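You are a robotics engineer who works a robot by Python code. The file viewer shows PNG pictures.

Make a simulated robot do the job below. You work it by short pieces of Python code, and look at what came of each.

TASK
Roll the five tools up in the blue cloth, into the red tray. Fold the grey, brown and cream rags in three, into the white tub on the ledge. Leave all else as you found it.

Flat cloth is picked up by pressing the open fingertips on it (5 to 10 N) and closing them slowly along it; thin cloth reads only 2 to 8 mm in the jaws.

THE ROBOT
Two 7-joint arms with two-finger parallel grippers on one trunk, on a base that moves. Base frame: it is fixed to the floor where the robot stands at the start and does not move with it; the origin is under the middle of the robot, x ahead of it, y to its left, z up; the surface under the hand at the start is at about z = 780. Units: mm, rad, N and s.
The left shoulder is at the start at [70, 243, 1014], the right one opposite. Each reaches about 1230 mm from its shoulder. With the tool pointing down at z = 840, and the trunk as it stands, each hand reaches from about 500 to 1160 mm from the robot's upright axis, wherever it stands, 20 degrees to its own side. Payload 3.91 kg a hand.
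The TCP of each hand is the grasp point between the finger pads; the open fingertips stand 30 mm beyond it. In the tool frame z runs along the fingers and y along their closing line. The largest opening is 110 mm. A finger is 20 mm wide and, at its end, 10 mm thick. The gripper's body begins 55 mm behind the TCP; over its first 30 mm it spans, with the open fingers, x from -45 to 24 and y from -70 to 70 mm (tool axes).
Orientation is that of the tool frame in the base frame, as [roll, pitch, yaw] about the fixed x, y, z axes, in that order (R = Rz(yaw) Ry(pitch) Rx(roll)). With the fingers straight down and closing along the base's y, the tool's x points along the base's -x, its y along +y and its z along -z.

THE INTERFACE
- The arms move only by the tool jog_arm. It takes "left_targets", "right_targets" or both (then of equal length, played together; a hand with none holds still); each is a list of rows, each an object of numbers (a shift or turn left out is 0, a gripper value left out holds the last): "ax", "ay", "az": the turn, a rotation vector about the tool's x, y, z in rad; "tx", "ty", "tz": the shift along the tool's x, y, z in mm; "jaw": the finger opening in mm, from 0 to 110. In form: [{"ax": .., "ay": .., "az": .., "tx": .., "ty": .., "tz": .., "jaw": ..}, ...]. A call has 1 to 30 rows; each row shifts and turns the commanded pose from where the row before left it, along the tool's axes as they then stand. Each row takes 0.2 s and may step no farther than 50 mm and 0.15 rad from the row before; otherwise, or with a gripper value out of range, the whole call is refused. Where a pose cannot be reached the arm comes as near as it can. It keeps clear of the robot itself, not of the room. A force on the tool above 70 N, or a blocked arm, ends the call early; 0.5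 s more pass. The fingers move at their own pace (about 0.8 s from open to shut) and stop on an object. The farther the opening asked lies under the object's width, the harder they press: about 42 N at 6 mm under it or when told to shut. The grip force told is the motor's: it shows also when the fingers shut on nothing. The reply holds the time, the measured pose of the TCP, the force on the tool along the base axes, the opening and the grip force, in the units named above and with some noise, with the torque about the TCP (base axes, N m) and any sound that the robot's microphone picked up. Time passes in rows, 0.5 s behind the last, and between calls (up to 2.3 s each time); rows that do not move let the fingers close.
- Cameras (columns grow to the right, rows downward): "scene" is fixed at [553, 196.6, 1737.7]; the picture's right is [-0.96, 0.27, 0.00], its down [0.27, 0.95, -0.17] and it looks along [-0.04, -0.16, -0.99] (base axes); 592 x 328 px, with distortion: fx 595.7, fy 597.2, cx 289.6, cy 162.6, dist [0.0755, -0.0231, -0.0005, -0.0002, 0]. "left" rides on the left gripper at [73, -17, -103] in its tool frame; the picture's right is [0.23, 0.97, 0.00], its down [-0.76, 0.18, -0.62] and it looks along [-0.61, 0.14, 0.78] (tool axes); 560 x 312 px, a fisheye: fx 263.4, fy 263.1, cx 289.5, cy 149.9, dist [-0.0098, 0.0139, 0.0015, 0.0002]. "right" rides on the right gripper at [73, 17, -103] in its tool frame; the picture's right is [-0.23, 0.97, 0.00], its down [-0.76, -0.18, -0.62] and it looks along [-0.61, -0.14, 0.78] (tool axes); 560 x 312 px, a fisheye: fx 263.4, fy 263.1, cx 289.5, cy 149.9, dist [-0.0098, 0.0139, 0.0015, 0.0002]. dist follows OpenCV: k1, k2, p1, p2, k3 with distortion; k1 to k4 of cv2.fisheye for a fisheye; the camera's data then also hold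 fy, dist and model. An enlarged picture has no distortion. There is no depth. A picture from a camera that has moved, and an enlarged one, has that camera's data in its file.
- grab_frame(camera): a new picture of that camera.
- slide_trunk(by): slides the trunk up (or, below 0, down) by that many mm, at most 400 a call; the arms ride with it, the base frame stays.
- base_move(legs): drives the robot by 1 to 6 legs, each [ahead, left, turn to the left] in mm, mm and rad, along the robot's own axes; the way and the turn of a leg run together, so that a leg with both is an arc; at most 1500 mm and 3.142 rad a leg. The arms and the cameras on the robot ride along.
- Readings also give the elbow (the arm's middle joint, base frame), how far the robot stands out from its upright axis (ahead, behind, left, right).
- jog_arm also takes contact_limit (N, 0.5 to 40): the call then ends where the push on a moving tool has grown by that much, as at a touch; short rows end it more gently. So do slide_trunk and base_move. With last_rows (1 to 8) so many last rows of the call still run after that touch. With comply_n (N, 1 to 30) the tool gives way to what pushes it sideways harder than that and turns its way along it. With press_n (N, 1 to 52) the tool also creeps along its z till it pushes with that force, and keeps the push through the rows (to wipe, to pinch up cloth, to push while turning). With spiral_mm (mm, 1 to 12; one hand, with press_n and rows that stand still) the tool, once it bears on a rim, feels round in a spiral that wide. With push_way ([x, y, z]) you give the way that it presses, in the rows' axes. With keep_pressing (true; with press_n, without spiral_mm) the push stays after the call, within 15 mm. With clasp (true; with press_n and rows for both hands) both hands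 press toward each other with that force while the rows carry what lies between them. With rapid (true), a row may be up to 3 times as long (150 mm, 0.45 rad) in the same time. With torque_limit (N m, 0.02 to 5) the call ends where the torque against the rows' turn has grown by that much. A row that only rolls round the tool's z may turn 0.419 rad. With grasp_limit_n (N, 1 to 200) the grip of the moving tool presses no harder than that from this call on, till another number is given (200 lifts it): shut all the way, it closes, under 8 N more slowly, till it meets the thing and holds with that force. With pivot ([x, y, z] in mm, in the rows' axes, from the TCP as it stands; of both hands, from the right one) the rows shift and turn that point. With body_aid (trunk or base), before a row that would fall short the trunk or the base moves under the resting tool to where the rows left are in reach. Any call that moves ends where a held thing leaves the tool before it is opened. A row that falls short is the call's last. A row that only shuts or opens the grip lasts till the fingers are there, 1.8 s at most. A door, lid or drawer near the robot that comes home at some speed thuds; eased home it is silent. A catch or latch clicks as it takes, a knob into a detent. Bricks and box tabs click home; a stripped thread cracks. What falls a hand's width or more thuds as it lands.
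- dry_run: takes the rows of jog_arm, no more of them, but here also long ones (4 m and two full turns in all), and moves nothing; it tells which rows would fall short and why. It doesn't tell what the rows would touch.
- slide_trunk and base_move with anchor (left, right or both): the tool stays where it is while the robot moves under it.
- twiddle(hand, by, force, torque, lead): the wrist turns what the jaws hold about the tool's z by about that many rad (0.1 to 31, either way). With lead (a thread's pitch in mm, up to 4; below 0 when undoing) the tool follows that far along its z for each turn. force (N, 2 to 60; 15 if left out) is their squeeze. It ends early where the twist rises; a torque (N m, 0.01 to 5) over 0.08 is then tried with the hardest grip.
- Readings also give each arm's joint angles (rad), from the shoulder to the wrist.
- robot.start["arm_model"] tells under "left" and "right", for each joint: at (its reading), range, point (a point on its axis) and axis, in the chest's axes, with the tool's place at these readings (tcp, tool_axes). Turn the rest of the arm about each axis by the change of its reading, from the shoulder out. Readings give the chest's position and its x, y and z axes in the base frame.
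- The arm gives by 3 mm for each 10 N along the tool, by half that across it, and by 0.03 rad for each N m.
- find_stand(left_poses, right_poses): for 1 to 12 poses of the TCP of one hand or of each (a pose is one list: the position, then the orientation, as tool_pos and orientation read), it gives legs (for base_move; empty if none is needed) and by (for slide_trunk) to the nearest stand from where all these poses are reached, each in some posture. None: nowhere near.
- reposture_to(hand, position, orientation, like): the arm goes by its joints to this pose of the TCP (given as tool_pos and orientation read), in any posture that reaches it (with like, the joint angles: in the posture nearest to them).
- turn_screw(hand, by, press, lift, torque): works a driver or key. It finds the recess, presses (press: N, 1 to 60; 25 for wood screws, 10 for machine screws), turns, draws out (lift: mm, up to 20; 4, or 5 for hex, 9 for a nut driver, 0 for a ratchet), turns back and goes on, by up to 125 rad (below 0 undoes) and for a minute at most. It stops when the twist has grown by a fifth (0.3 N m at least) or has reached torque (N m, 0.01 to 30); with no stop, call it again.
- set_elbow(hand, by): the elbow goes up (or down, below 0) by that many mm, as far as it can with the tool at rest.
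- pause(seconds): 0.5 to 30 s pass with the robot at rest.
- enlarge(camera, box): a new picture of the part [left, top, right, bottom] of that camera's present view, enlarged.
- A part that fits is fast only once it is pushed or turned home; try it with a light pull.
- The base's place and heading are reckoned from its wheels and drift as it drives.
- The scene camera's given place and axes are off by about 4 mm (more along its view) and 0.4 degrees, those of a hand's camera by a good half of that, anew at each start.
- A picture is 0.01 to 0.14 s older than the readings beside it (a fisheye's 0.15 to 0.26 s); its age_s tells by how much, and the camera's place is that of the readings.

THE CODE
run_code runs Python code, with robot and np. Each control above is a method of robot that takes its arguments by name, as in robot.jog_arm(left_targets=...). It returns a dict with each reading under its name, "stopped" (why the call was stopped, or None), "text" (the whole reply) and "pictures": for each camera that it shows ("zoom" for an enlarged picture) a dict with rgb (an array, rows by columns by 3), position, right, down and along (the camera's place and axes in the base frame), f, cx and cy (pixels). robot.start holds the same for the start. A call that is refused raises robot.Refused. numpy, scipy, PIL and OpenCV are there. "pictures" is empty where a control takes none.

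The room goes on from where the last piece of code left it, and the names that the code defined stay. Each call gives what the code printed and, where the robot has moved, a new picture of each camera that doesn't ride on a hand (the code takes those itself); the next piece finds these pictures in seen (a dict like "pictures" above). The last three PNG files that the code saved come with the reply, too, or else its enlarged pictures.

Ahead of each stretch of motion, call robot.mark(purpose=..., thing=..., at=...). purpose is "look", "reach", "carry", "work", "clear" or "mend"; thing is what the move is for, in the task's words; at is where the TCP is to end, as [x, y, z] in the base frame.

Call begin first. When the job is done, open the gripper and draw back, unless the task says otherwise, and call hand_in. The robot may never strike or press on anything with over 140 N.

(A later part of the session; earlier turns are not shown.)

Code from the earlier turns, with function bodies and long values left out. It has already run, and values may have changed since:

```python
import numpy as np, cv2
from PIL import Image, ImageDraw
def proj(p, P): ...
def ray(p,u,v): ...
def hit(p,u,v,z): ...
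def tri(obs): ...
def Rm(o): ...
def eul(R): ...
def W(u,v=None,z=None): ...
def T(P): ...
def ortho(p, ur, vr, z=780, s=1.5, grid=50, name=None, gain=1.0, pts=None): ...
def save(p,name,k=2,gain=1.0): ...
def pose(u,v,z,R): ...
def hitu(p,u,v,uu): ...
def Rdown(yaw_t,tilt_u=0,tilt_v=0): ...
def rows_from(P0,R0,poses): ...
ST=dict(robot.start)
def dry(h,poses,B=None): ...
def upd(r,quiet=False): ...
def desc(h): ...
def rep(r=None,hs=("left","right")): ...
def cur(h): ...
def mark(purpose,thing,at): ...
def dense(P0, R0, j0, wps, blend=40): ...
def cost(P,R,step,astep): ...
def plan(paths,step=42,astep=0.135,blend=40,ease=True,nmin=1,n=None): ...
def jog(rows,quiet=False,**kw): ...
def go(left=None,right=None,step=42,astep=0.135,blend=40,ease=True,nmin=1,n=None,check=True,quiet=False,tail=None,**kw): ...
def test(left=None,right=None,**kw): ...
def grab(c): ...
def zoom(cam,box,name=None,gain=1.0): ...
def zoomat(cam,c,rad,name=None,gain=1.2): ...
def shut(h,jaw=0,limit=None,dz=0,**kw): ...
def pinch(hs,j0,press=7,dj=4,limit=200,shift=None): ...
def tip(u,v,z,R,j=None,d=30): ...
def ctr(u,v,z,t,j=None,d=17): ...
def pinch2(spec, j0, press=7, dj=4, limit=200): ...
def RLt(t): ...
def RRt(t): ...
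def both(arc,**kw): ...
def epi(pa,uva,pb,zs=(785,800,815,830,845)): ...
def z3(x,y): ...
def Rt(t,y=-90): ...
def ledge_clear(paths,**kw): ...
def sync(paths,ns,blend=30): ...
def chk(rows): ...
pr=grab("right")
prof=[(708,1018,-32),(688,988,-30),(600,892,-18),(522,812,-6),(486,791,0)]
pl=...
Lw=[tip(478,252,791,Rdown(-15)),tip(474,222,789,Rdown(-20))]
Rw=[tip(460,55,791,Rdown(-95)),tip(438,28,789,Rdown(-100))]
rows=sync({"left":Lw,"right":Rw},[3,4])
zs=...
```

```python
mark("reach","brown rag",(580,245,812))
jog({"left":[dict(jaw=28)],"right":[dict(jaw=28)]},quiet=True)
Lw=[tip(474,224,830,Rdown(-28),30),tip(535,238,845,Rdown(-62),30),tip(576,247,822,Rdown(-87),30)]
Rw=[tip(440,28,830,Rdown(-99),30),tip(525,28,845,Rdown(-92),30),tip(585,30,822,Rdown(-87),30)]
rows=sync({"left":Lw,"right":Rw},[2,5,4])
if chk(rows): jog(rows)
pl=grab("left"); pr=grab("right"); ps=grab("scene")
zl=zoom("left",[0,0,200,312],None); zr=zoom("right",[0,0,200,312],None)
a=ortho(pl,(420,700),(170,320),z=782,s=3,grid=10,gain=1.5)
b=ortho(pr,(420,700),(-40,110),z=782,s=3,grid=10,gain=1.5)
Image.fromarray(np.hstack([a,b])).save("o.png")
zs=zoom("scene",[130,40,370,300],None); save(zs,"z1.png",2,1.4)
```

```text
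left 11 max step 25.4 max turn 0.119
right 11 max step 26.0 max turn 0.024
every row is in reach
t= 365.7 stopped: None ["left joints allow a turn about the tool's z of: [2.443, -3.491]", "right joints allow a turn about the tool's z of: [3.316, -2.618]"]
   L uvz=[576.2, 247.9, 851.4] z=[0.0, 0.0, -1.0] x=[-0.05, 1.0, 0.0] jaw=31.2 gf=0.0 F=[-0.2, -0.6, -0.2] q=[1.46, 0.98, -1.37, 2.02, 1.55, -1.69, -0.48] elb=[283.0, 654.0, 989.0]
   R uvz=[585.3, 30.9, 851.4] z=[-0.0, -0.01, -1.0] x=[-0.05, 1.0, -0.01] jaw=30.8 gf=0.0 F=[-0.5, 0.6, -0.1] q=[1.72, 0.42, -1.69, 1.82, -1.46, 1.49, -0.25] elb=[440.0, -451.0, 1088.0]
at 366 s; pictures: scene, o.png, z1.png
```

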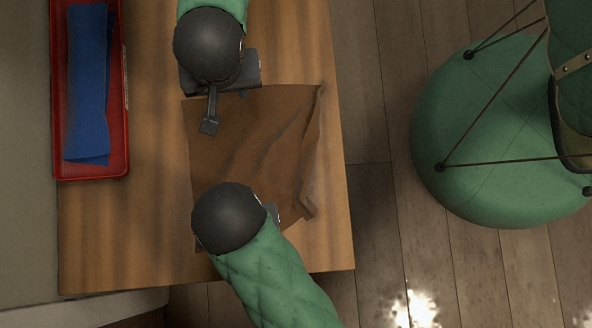

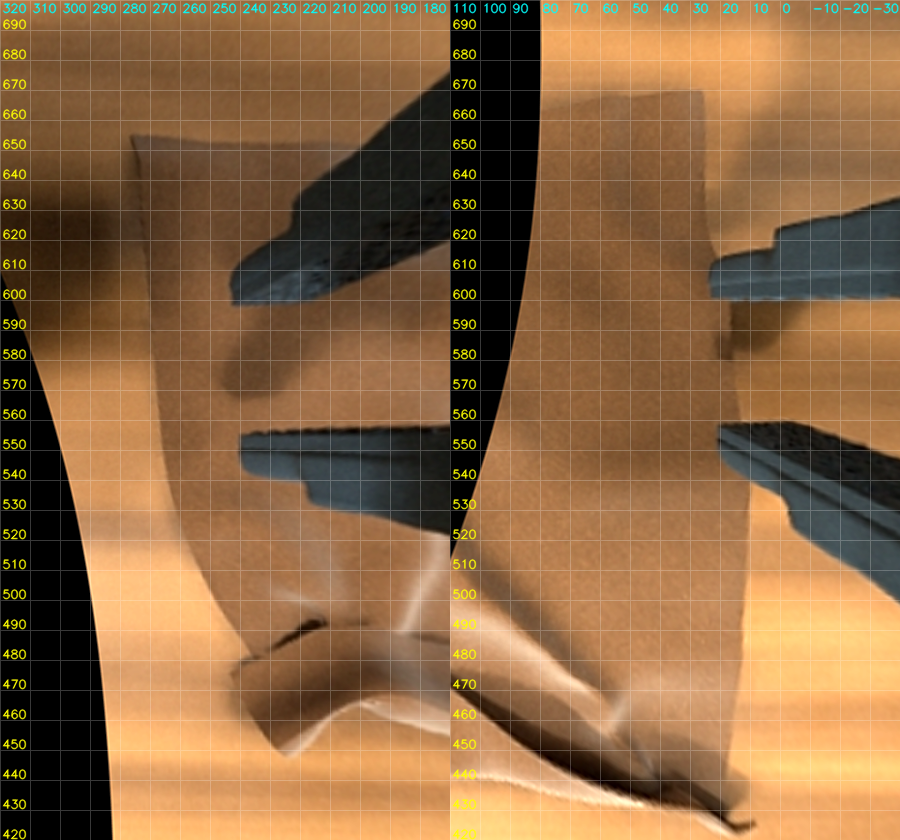

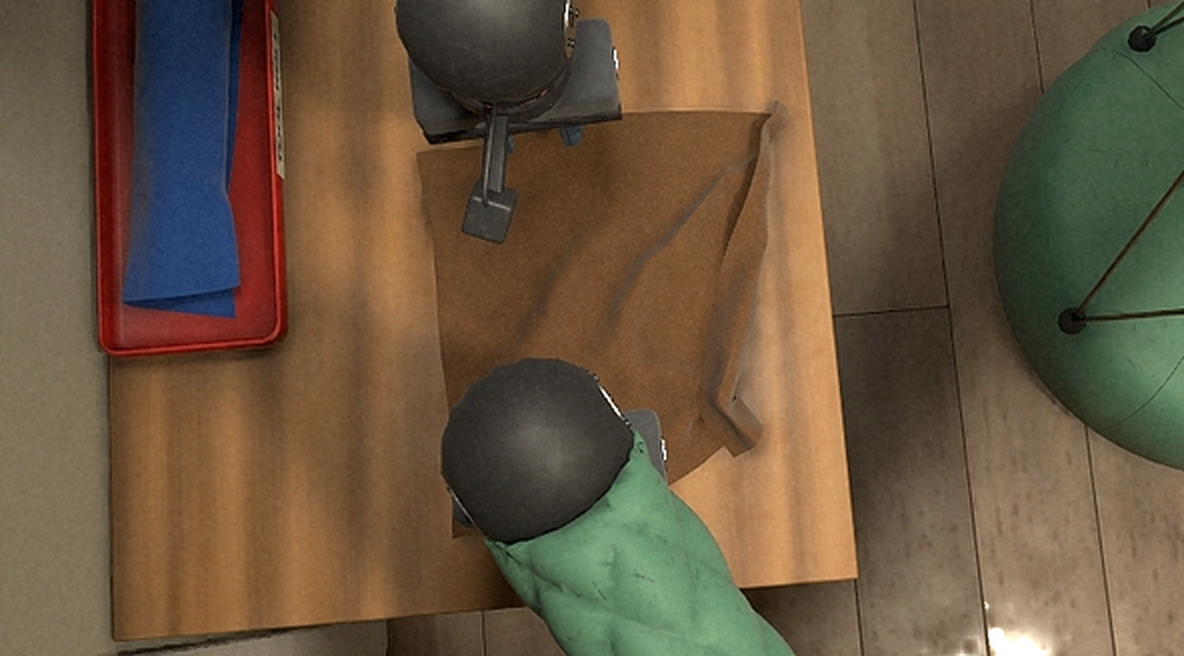

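```python
R3=Rdown(-86)
go(left=[tip(575.5,252.5,783.5,R3,30)],right=[tip(590,33,783.5,R3,30)],step=18)
if not ST["stopped"]:
    pinch2({"left":0,"right":0},j0=30,dj=4)
pl=grab("left"); pr=grab("right")
save(pl,"l.png",1.6,1.4); save(pr,"r.png",1.6,1.4)
```

```text
t= 366.9 stopped: None ["left joints allow a turn about the tool's z of: [2.443, -3.491]", "right joints allow a turn about the tool's z of: [3.316, -2.618]"]
   L uvz=[575.6, 252.4, 814.2] z=[0.0, 0.0, -1.0] x=[-0.07, 1.0, 0.0] jaw=31.2 gf=0.1 F=[0.1, -0.4, -0.2] q=[1.42, 0.99, -1.4, 2.02, 1.5, -1.64, -0.47] elb=[277.0, 658.0, 977.0]
   R uvz=[589.6, 33.0, 813.7] z=[-0.0, -0.0, -1.0] x=[-0.07, 1.0, -0.0] jaw=30.8 gf=0.1 F=[-0.6, 0.6, 0.2] q=[1.67, 0.42, -1.71, 1.81, -1.51, 1.45, -0.27] elb=[444.0, -448.0, 1067.0]
t= 370.5 stopped: None ["left joints allow a turn about the tool's z of: [2.443, -3.491]", "right joints allow a turn about the tool's z of: [3.316, -2.618]"]
   L uvz=[575.6, 252.1, 811.7] z=[0.0, 0.0, -1.0] x=[-0.07, 1.0, 0.0] jaw=0.0 gf=32.5 F=[0.3, 0.1, 6.4] q=[1.42, 0.99, -1.4, 2.01, 1.5, -1.64, -0.47] elb=[278.0, 657.0, 975.0]
   R uvz=[589.9, 32.9, 812.1] z=[0.0, 0.01, -1.0] x=[-0.07, 1.0, 0.0] jaw=1.8 gf=42.5 F=[-0.6, -0.0, 6.9] q=[1.67, 0.42, -1.71, 1.81, -1.52, 1.44, -0.27] elb=[444.0, -448.0, 1064.0]
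at 371 s; pictures: scene, l.png, r.png
```

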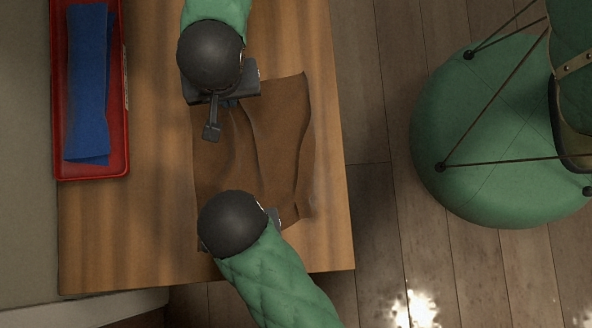

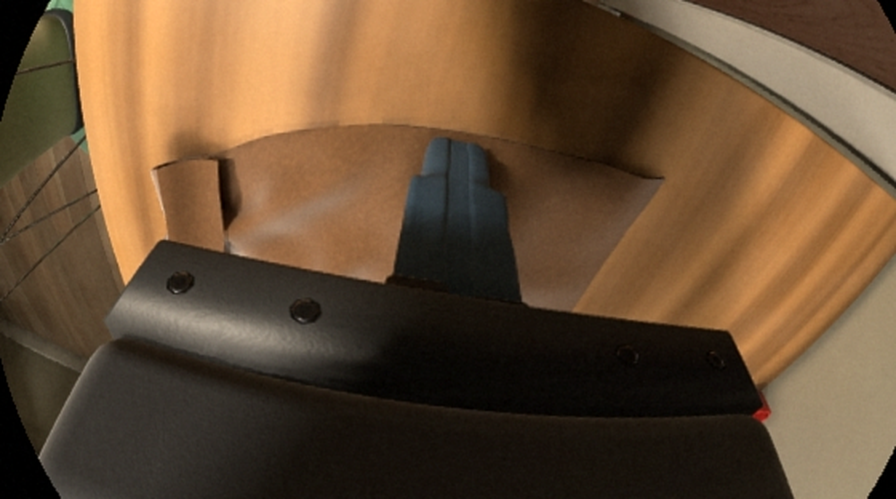

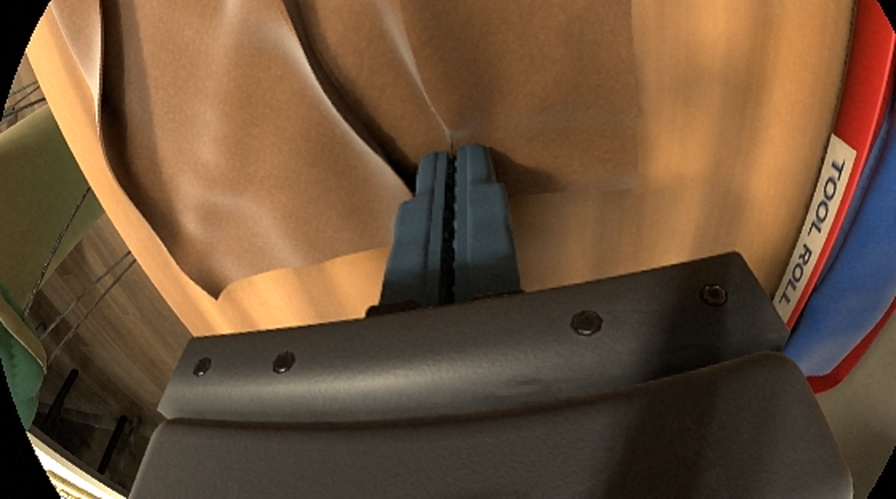

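```python
zl=zoomat("left",(570,245,782),115,None); save(zl,"z1.png",1.6,1.6)
a=ortho(pl,(420,700),(170,320),z=782,s=3,grid=10,gain=1.5)
b=ortho(pr,(420,700),(-40,110),z=782,s=3,grid=10,gain=1.5)
Image.fromarray(np.hstack([a,b])).save("o.png")
zs=zoom("scene",[130,40,370,300],None); save(zs,"z2.png",2,1.4)
```

```text
at 371 s; pictures: z1.png, o.png, z2.png
```

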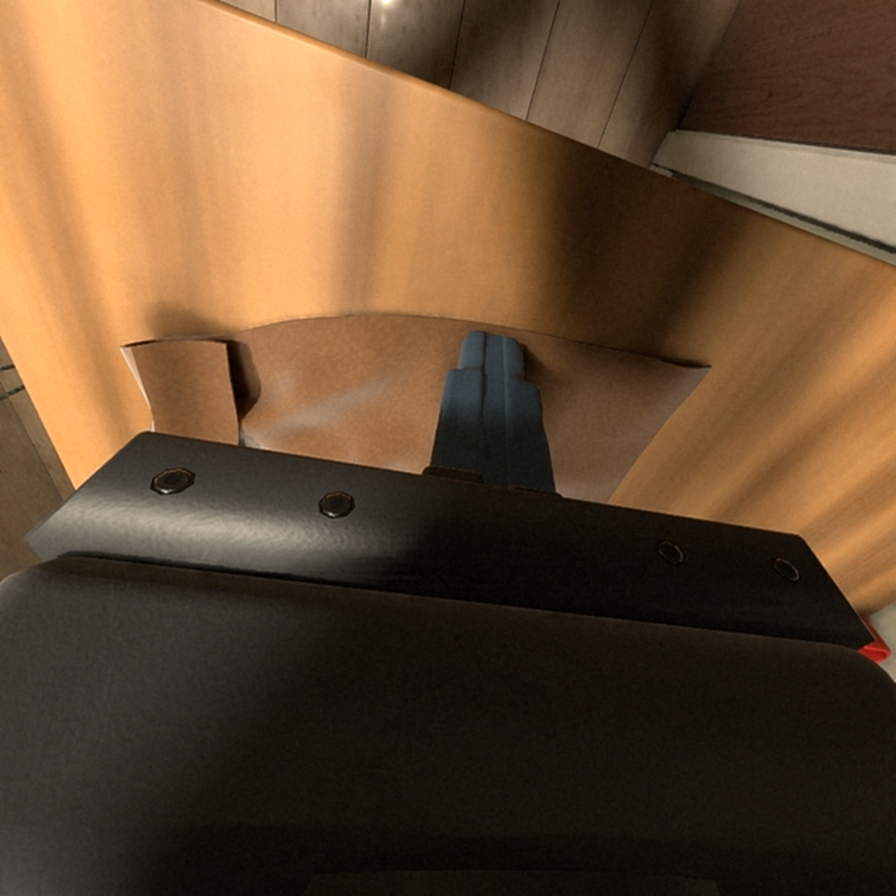

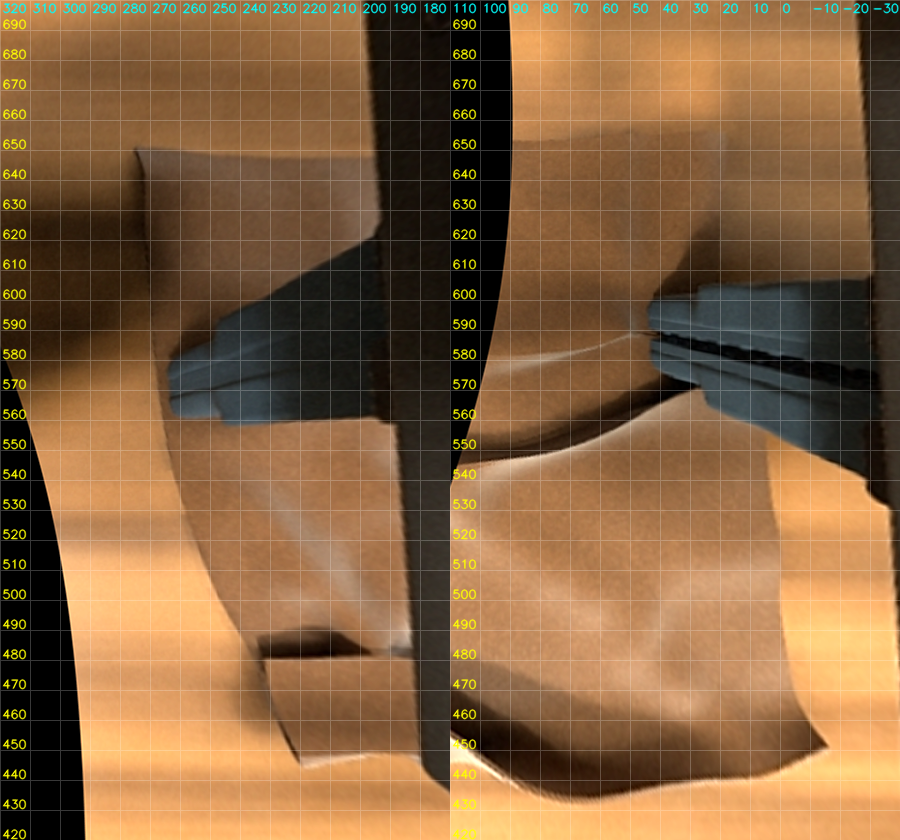

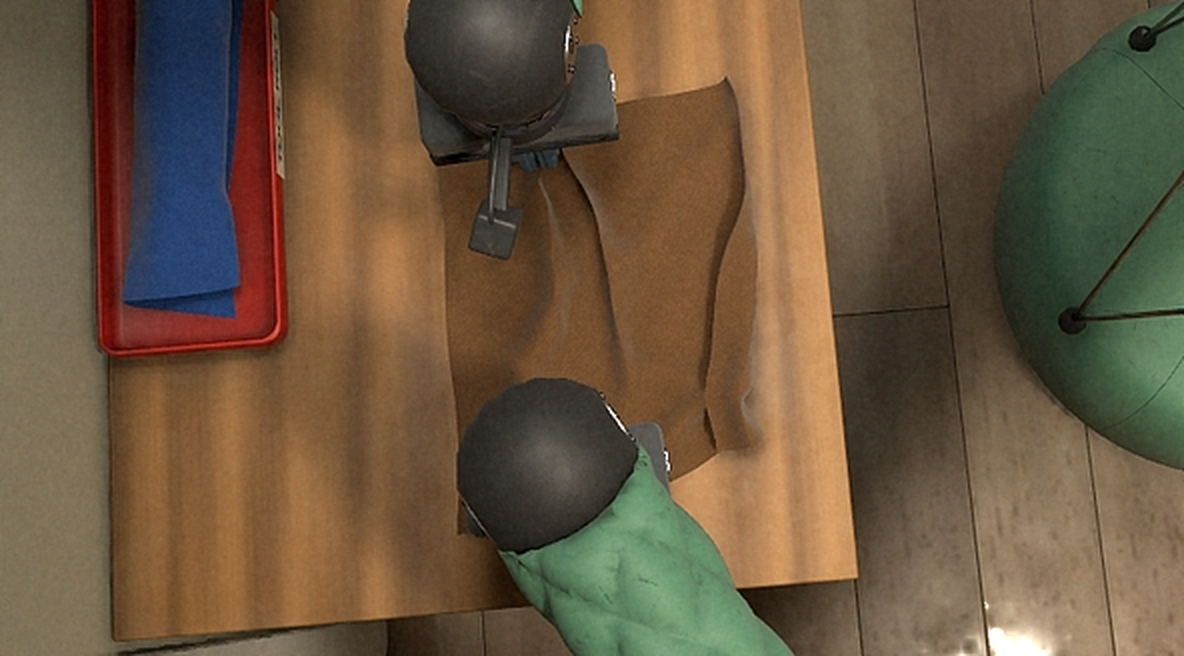

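```python
mark("mend","brown rag",(571,248,812))
go(left=[tip(575,251,792,R3,6),tip(571,248,792,R3,32),tip(571,248,783.5,R3,32)],n=6,blend=2,ease=False)
pinch2({"left":0},j0=32,press=9,dj=3)
zl=zoomat("left",(570,245,782),70,None); save(zl,"z1.png",1.6,1.6)
```

```text
t= 372.1 stopped: None ["left joints allow a turn about the tool's z of: [2.443, -3.491]"]
   L uvz=[570.8, 247.8, 811.9] z=[-0.0, 0.0, -1.0] x=[-0.07, 1.0, 0.0] jaw=32.0 gf=0.1 F=[0.8, -0.0, 2.6] q=[1.41, 0.99, -1.4, 2.03, 1.5, -1.65, -0.46] elb=[279.0, 657.0, 975.0]
t= 376.1 stopped: None ["left joints allow a turn about the tool's z of: [2.443, -3.491]"]
   L uvz=[570.7, 248.0, 811.7] z=[0.0, 0.0, -1.0] x=[-0.07, 1.0, 0.0] jaw=2.2 gf=41.8 F=[-0.2, 0.3, 9.2] q=[1.41, 0.99, -1.4, 2.02, 1.5, -1.64, -0.46] elb=[279.0, 657.0, 974.0]
at 376 s; pictures: scene, z1.png
```

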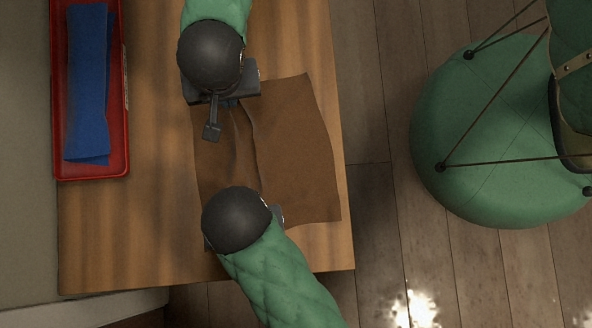

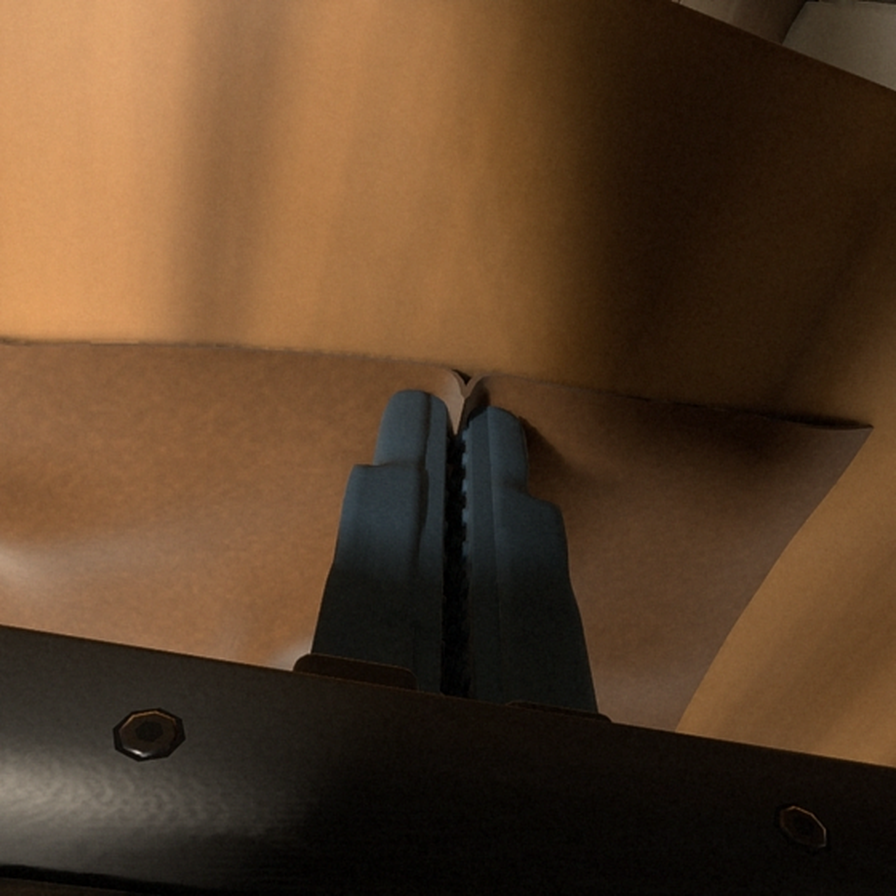

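```python
Lw=[tip(566,246,860,Rdown(-87,0,-8)),tip(548,150,975,Rt(-24)),tip(548,-70,995,Rt(-32))]
Rw=[tip(578,30,860,Rdown(-87,0,-8)),tip(548,-66.5,975,Rt(-24)),tip(548,-286.5,995,Rt(-32))]
print(ledge_clear({"left":Lw,"right":Rw},blend=10))
rows=sync({"left":Lw,"right":Rw},[5,6,9])
if chk(rows):
    mark("carry","brown rag",(532,-70,1390))
    jog(rows)
    if not ST["stopped"]: upd(robot.slide_trunk(by=370))
pl=grab("left"); pr=grab("right")
save(pl,"l.png",1.6,1.4); save(pr,"r.png",1.6,1.4)
zl=zoom("left",[0,0,200,312],None); save(zl,"z1.png",1.6,1.4)
```

```text
{'left': (np.float64(95.0), [562.0, 5.0, 1087.0], (-45, 60, -55)), 'right': (np.float64(73.0), [548.0, 29.0, 1076.0], (0, 0, -190))}
left 20 max step 29.9 max turn 0.047
right 20 max step 30.5 max turn 0.047
every row is in reach
t= 380.7 stopped: None ["left joints allow a turn about the tool's z of: [2.967, -2.967]", "right joints allow a turn about the tool's z of: [3.491, -2.618]"]
   L uvz=[533.4, -70.7, 1016.3] z=[0.53, -0.0, -0.85] x=[0.0, 1.0, -0.0] jaw=2.2 gf=42.2 F=[0.1, -0.4, -0.2] q=[1.75, 0.46, -1.41, 2.1, 1.26, -1.73, 0.03] elb=[443.0, 427.0, 1113.0]
   R uvz=[535.4, -287.3, 1017.9] z=[0.53, -0.0, -0.85] x=[-0.0, 1.0, -0.0] jaw=1.6 gf=41.7 F=[-0.4, 0.9, -0.2] q=[1.96, 1.1, -1.64, 2.26, -1.77, 1.45, -0.42] elb=[192.0, -723.0, 1122.0]
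t= 385.8 stopped: None []
   L uvz=[533.6, -72.6, 1385.3] z=[0.53, -0.0, -0.85] x=[0.0, 1.0, 0.0] jaw=2.2 gf=42.1 F=[-0.0, -0.5, -0.4] q=[1.74, 0.45, -1.41, 2.1, 1.26, -1.74, 0.04] elb=[444.0, 426.0, 1483.0]
   R uvz=[535.3, -289.9, 1386.5] z=[0.53, 0.0, -0.85] x=[-0.0, 1.0, -0.0] jaw=1.6 gf=41.7 F=[-0.5, 0.4, 0.0] q=[1.96, 1.1, -1.63, 2.26, -1.77, 1.45, -0.41] elb=[189.0, -725.0, 1491.0]
at 386 s; pictures: scene, l.png, r.png, z1.png
```

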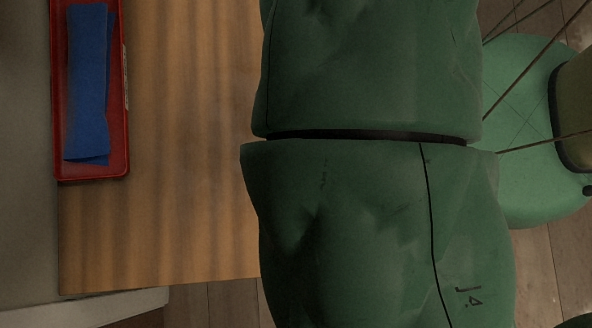

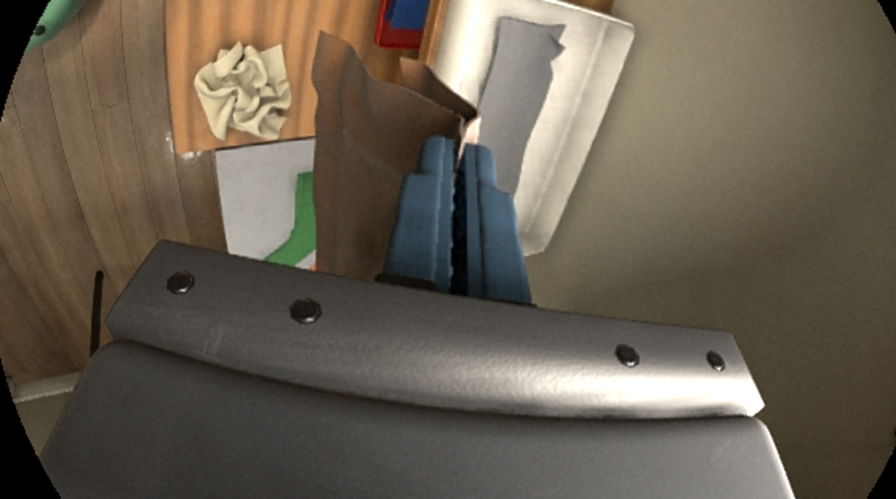

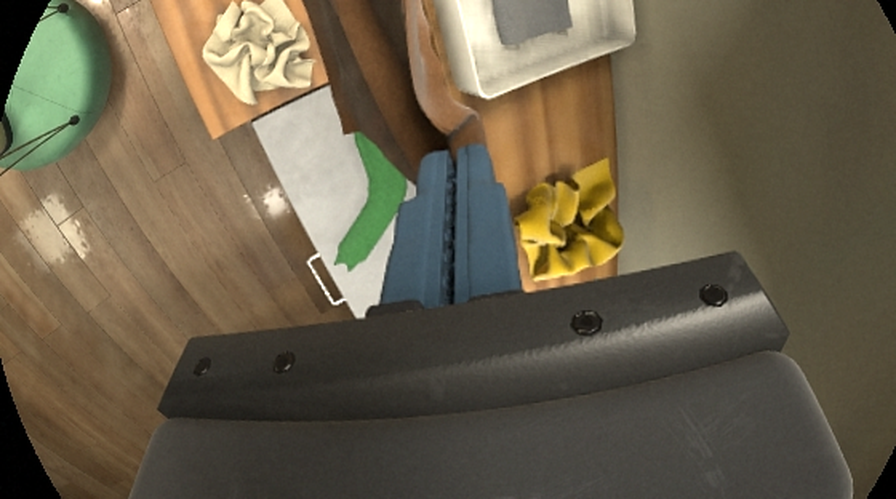

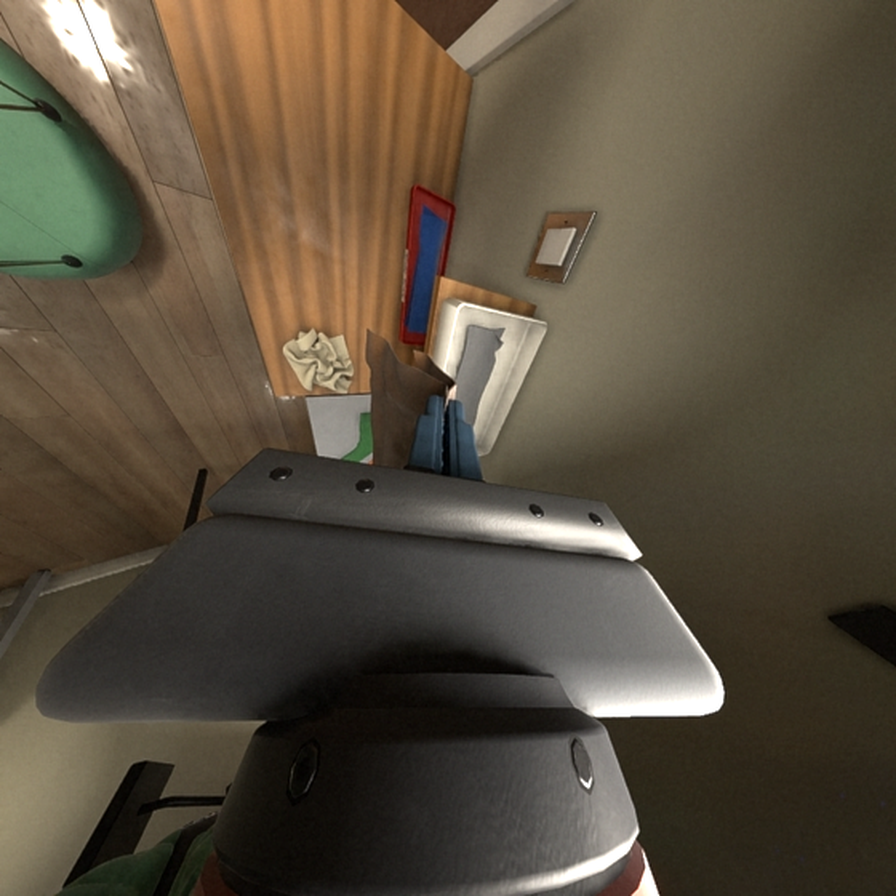

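```python
zr=zoom("right",[170,0,330,125],None); save(zr,"z1.png",1.6,1.5)
zl=zoom("left",[180,5,320,130],None); save(zl,"z2.png",1.6,1.6)
zr2=zoom("right",[0,0,200,312],None); save(zr2,"z3.png",1.8,1.5)
def hitv(p,x,y,v):
    D=T(ray(p,x,y)); O=T(p["position"]); return (O+D*(v-O[1])/D[1]).round(1)
print("left long corner",hitv(pl,322/1.6,30/1.6,-54),"left short corner",hitv(pl,401/1.6,57/1.6,-54))
print("right long corner",hitv(pr,344/1.6,134/1.6,-305))
```

```text
left long corner [ 531.2  -54.  1228. ] left short corner [ 556.5  -54.  1282.9]
right long corner [ 540.8 -305.  1221.9]
at 386 s; pictures: z1.png, z2.png, z3.png
```

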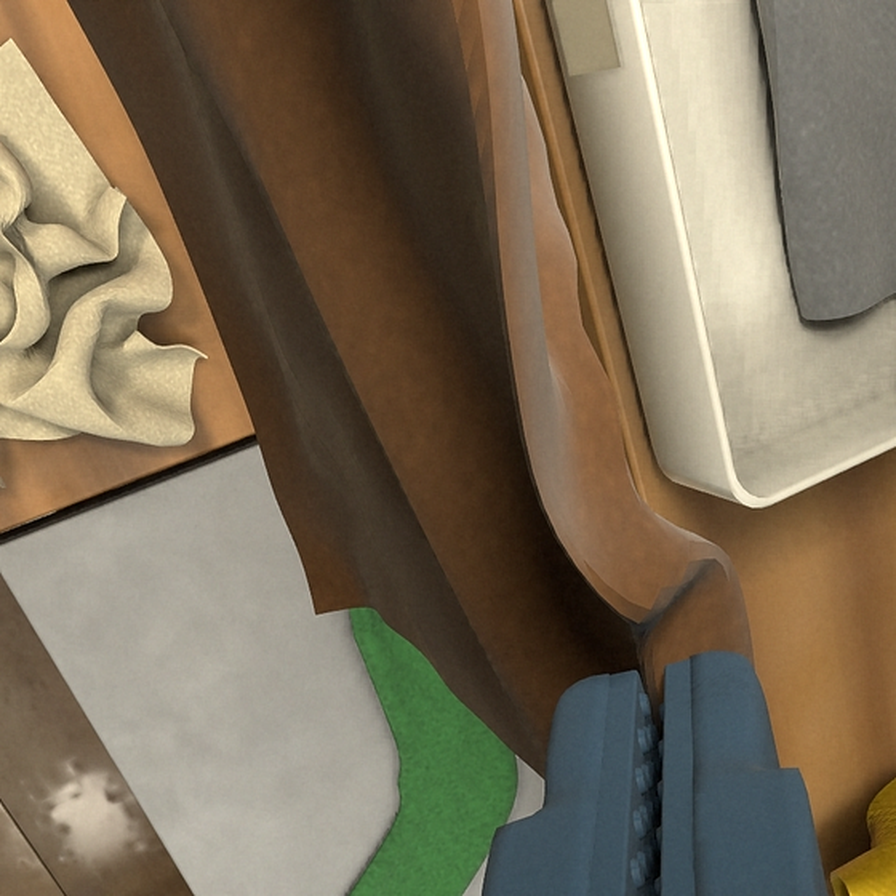

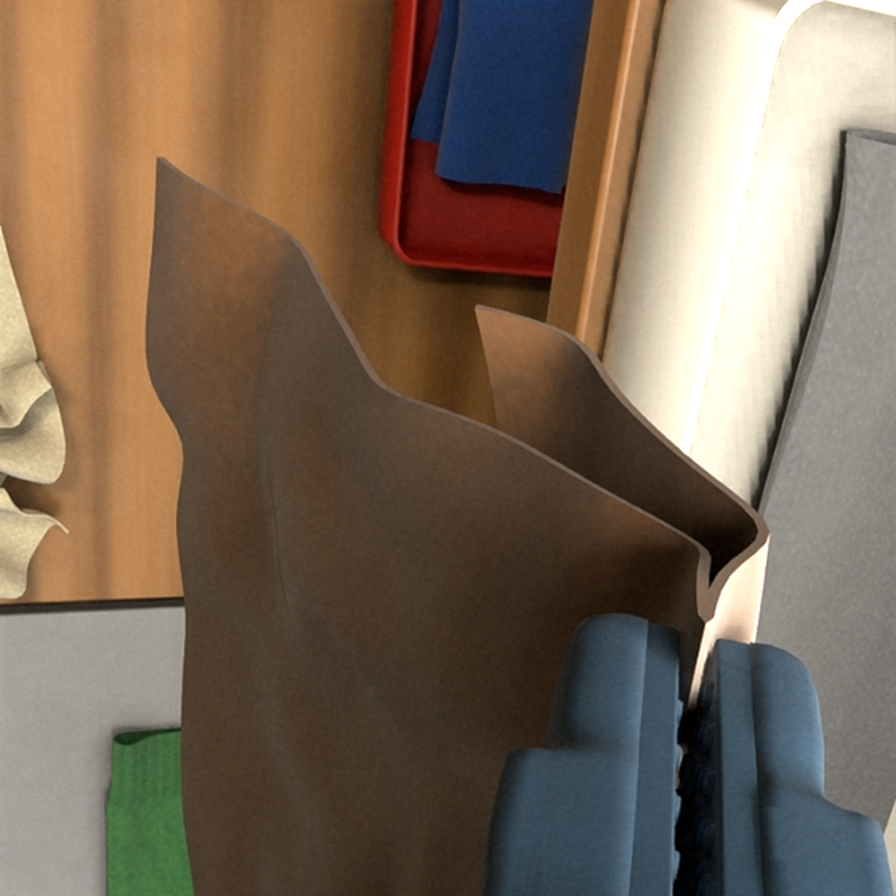

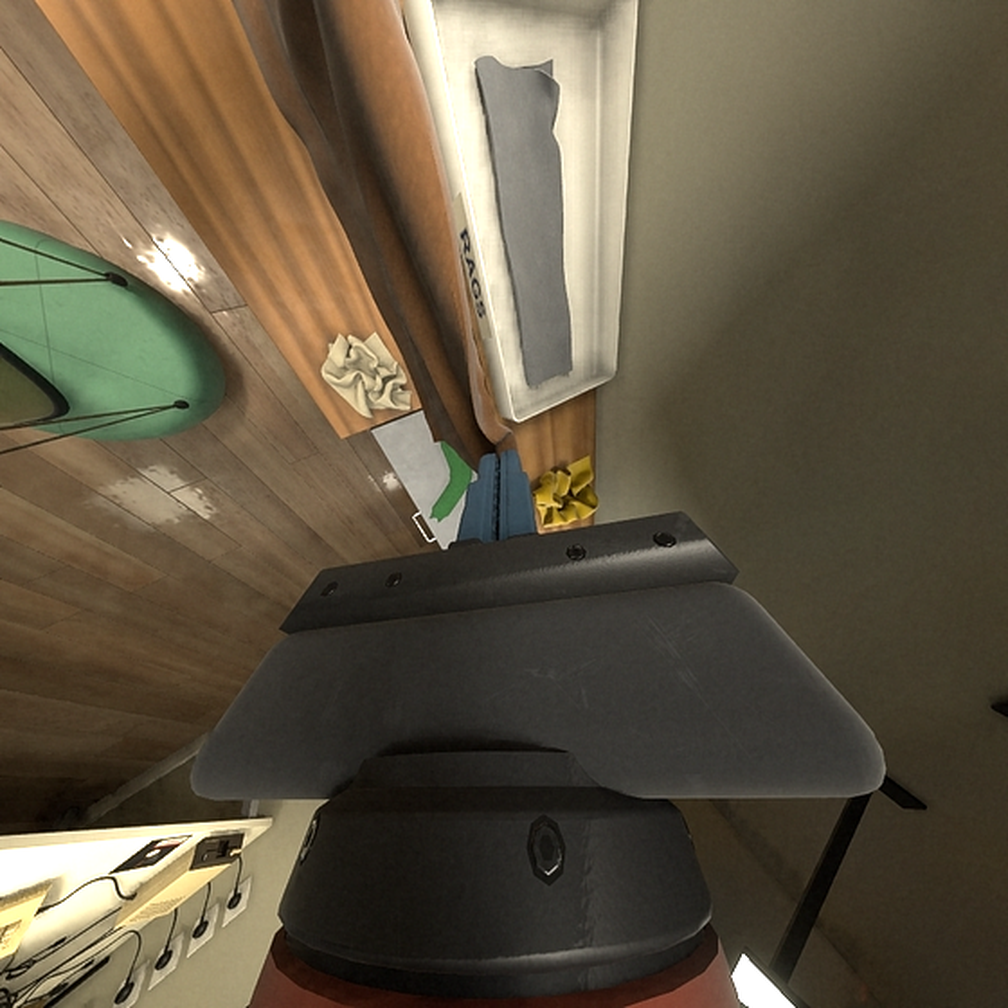

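```python
VL,VR=-69.5,-287.5
prof=[(680,1372,-36),(785,1362,-38),(808,1322,-38)]
Lw=[tip(u,VL,z,Rt(t)) for u,z,t in prof]; Rw=[tip(u,VR,z,Rt(t)) for u,z,t in prof]
rows=sync({"left":Lw,"right":Rw},[6,5,5])
if chk(rows):
    mark("carry","brown rag",(790,VL,1346))
    jog(rows)
pl=grab("left"); pr=grab("right")
save(pl,"l.png",2,1.4); save(pr,"r.png",2,1.4)
print(ledge_clear({"left":[tip(808,VL,1320,Rt(-38))]}))
```

```text
left 16 max step 25.2 max turn 0.012
right 16 max step 25.1 max turn 0.012
every row is in reach
t= 390.4 stopped: None ["left joints allow a turn about the tool's z of: [2.793, -4.363]", "right joints allow a turn about the tool's z of: [4.363, -2.443]"]
   L uvz=[789.1, -66.8, 1346.4] z=[0.62, 0.0, -0.79] x=[-0.0, 1.0, 0.0] jaw=2.2 gf=42.8 F=[0.1, -0.6, -0.4] q=[1.68, 0.39, -1.5, 1.61, 1.03, -1.46, -0.32] elb=[461.0, 393.0, 1447.0]
   R uvz=[790.1, -284.8, 1346.5] z=[0.61, 0.0, -0.79] x=[-0.0, 1.0, 0.0] jaw=1.6 gf=42.6 F=[-0.7, 0.4, -0.4] q=[1.81, 0.85, -1.68, 1.74, -1.94, 1.2, -0.61] elb=[309.0, -641.0, 1477.0]
{'left': (np.float64(49.0), [808.0, -69.0, 1320.0], (0, 0, 30))}
at 391 s; pictures: scene, l.png, r.png
```

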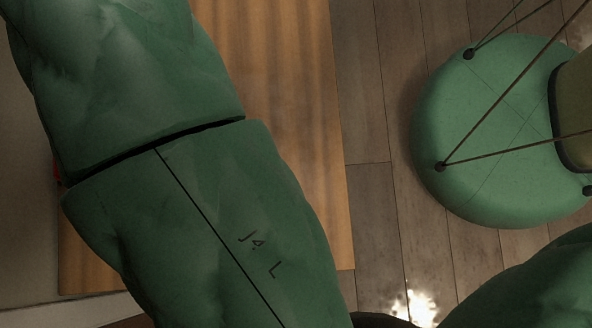

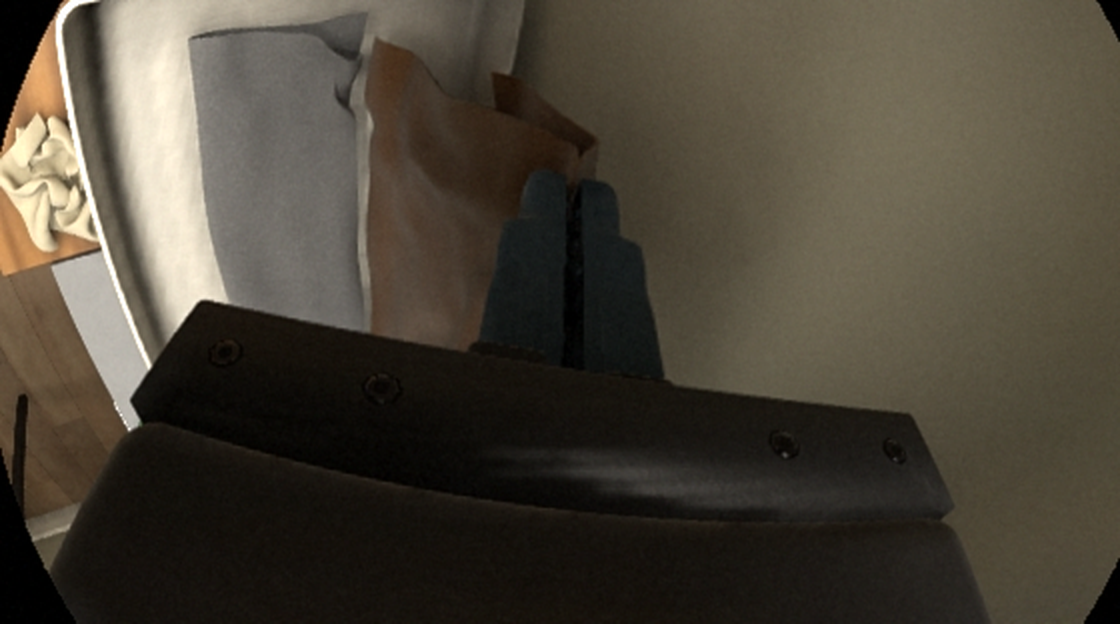

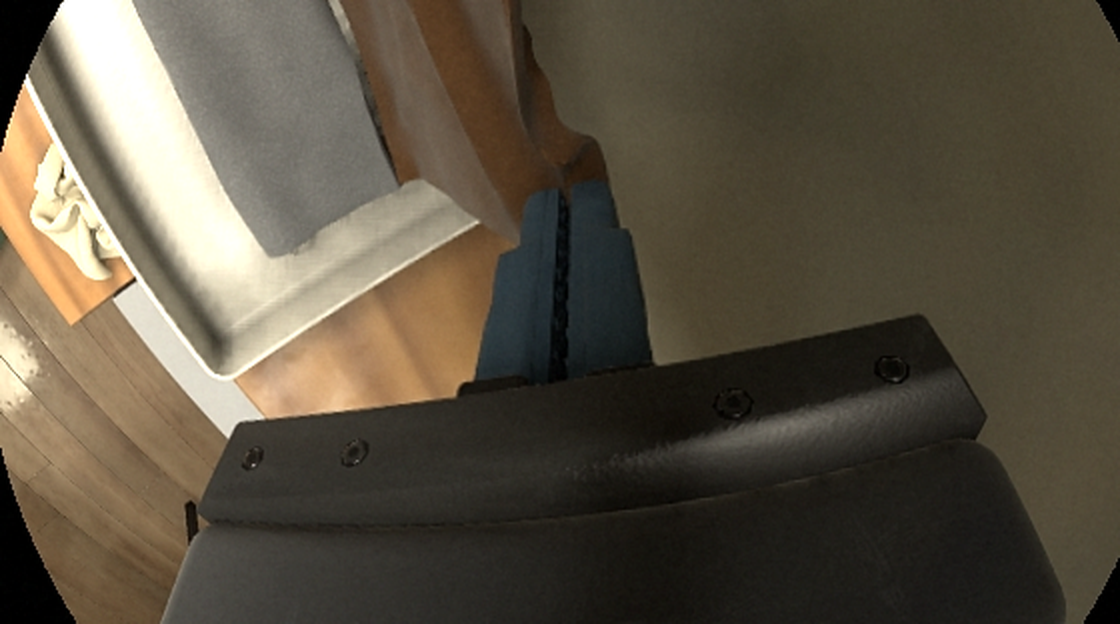

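```python
VL,VR=-68.5,-286.5
prof=[(805,1309,-38),(774,1290,-38),(706,1243,-34),(692,1229,-32)]
Lw=[tip(u,VL,z,Rt(t)) for u,z,t in prof]; Rw=[tip(u,VR,z,Rt(t)) for u,z,t in prof]
rows=sync({"left":Lw,"right":Rw},[2,3,6,3])
if chk(rows):
    mark("work","brown rag",(676,VL,1254))
    jog(rows)
pl=grab("left"); pr=grab("right")
save(pl,"l.png",2,1.4); save(pr,"r.png",2,1.4)
a=ortho(pl,(640,880),(-350,0),z=1163,s=2.2,grid=20,gain=1.5)
b=ortho(pr,(640,880),(-350,0),z=1163,s=2.2,grid=20,gain=1.4)
Image.fromarray(np.vstack([a,b])).save("o.png")
```

```text
left 14 max step 15.2 max turn 0.012
right 14 max step 15.2 max turn 0.012
every row is in reach
t= 394.7 stopped: None ["left joints allow a turn about the tool's z of: [2.967, -3.665]", "right joints allow a turn about the tool's z of: [3.665, -2.618]"]
   L uvz=[676.3, -68.2, 1254.9] z=[0.53, 0.0, -0.85] x=[-0.0, 1.0, 0.0] jaw=2.2 gf=41.7 F=[0.2, -0.5, -0.1] q=[1.6, 0.45, -1.54, 1.86, 1.04, -1.52, -0.14] elb=[453.0, 423.0, 1404.0]
   R uvz=[675.9, -286.0, 1254.4] z=[0.53, 0.0, -0.85] x=[0.0, 1.0, 0.0] jaw=1.6 gf=42.0 F=[-0.7, 0.4, 0.2] q=[1.76, 0.97, -1.73, 2.01, -1.99, 1.24, -0.46] elb=[264.0, -686.0, 1446.0]
at 395 s; pictures: scene, l.png, r.png, o.png
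```

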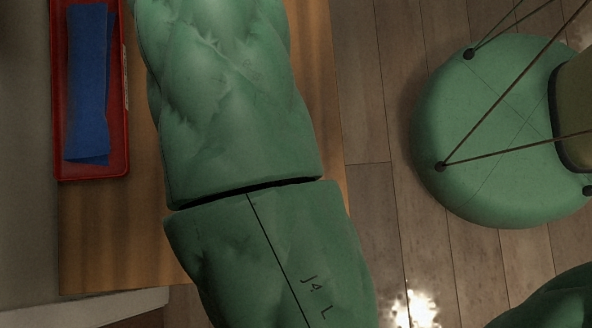

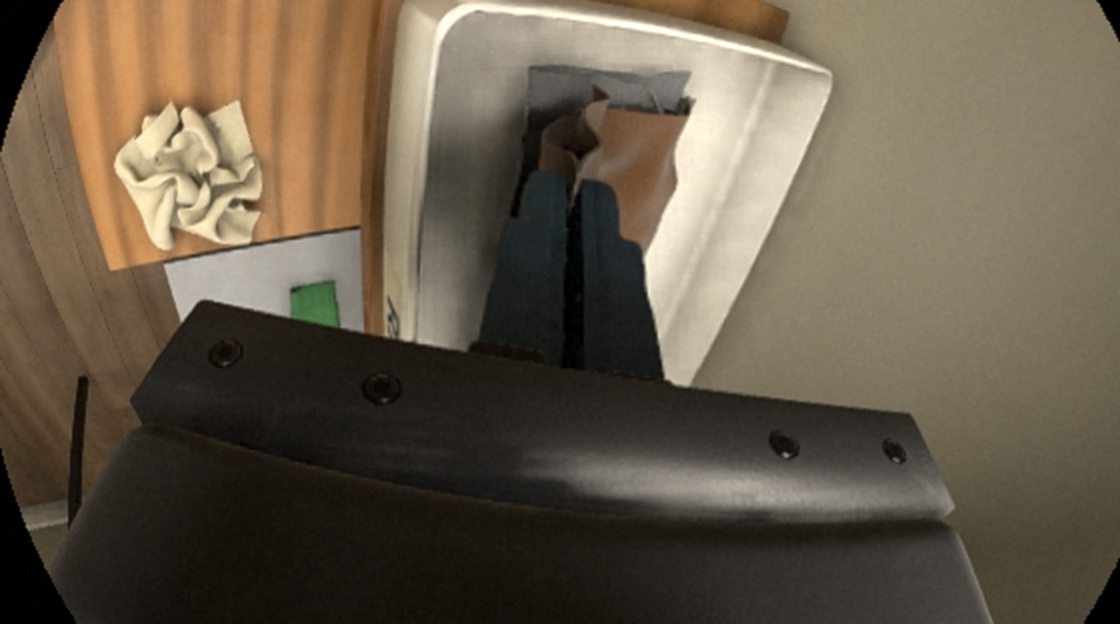

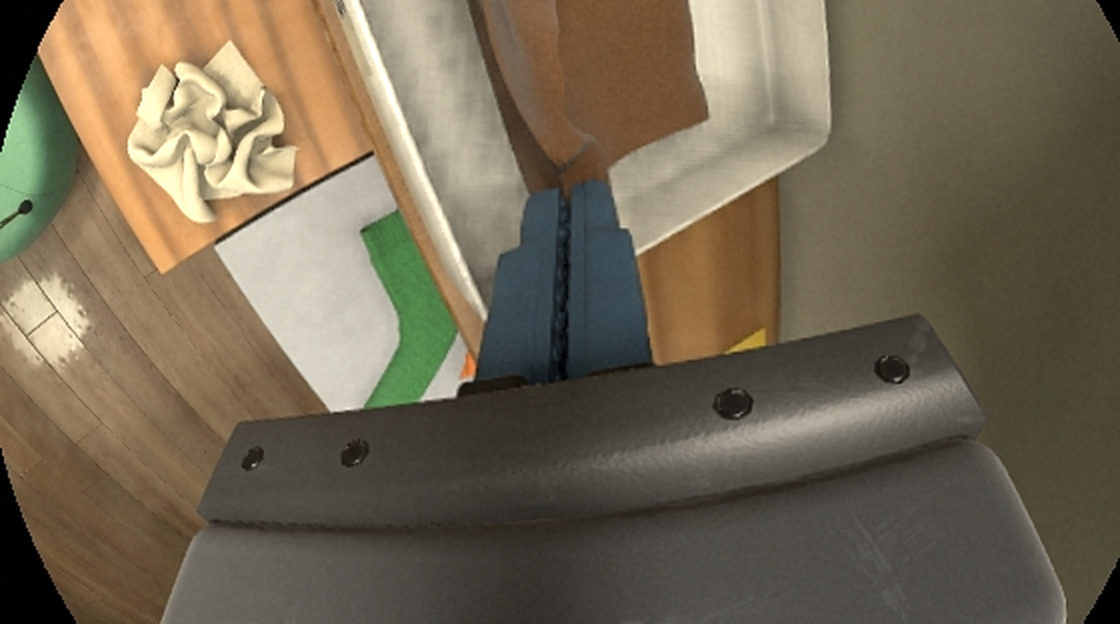

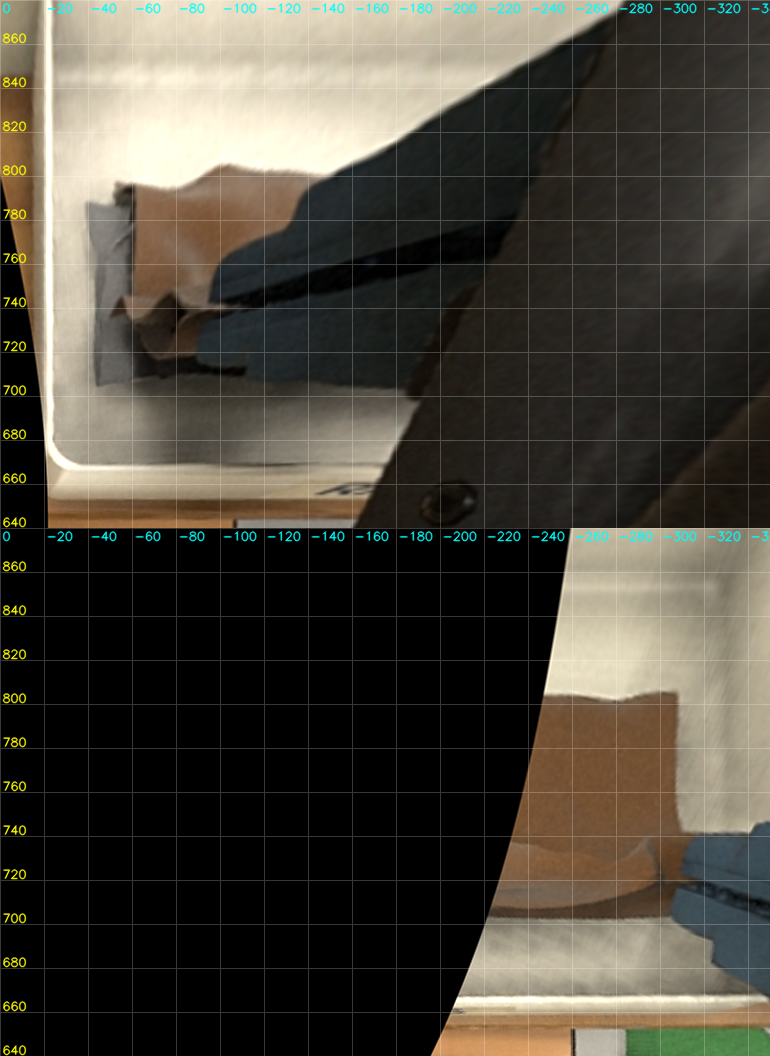

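```python
zl=zoom("left",[250,20,360,110],None); save(zl,"z1.png",1.8,1.7)
zr=zoom("right",[225,0,365,115],None); save(zr,"z2.png",1.8,1.5)
for v in(-50,-52,-54,-56): print(v,hitv(pl,593/2,85/2,v))
```

```text
-50 [ 735.8  -50.  1163.4]
-52 [ 740.5  -52.  1157.2]
-54 [ 745.2  -54.  1150.9]
-56 [ 750.   -56.  1144.6]
at 395 s; pictures: z1.png, z2.png
```

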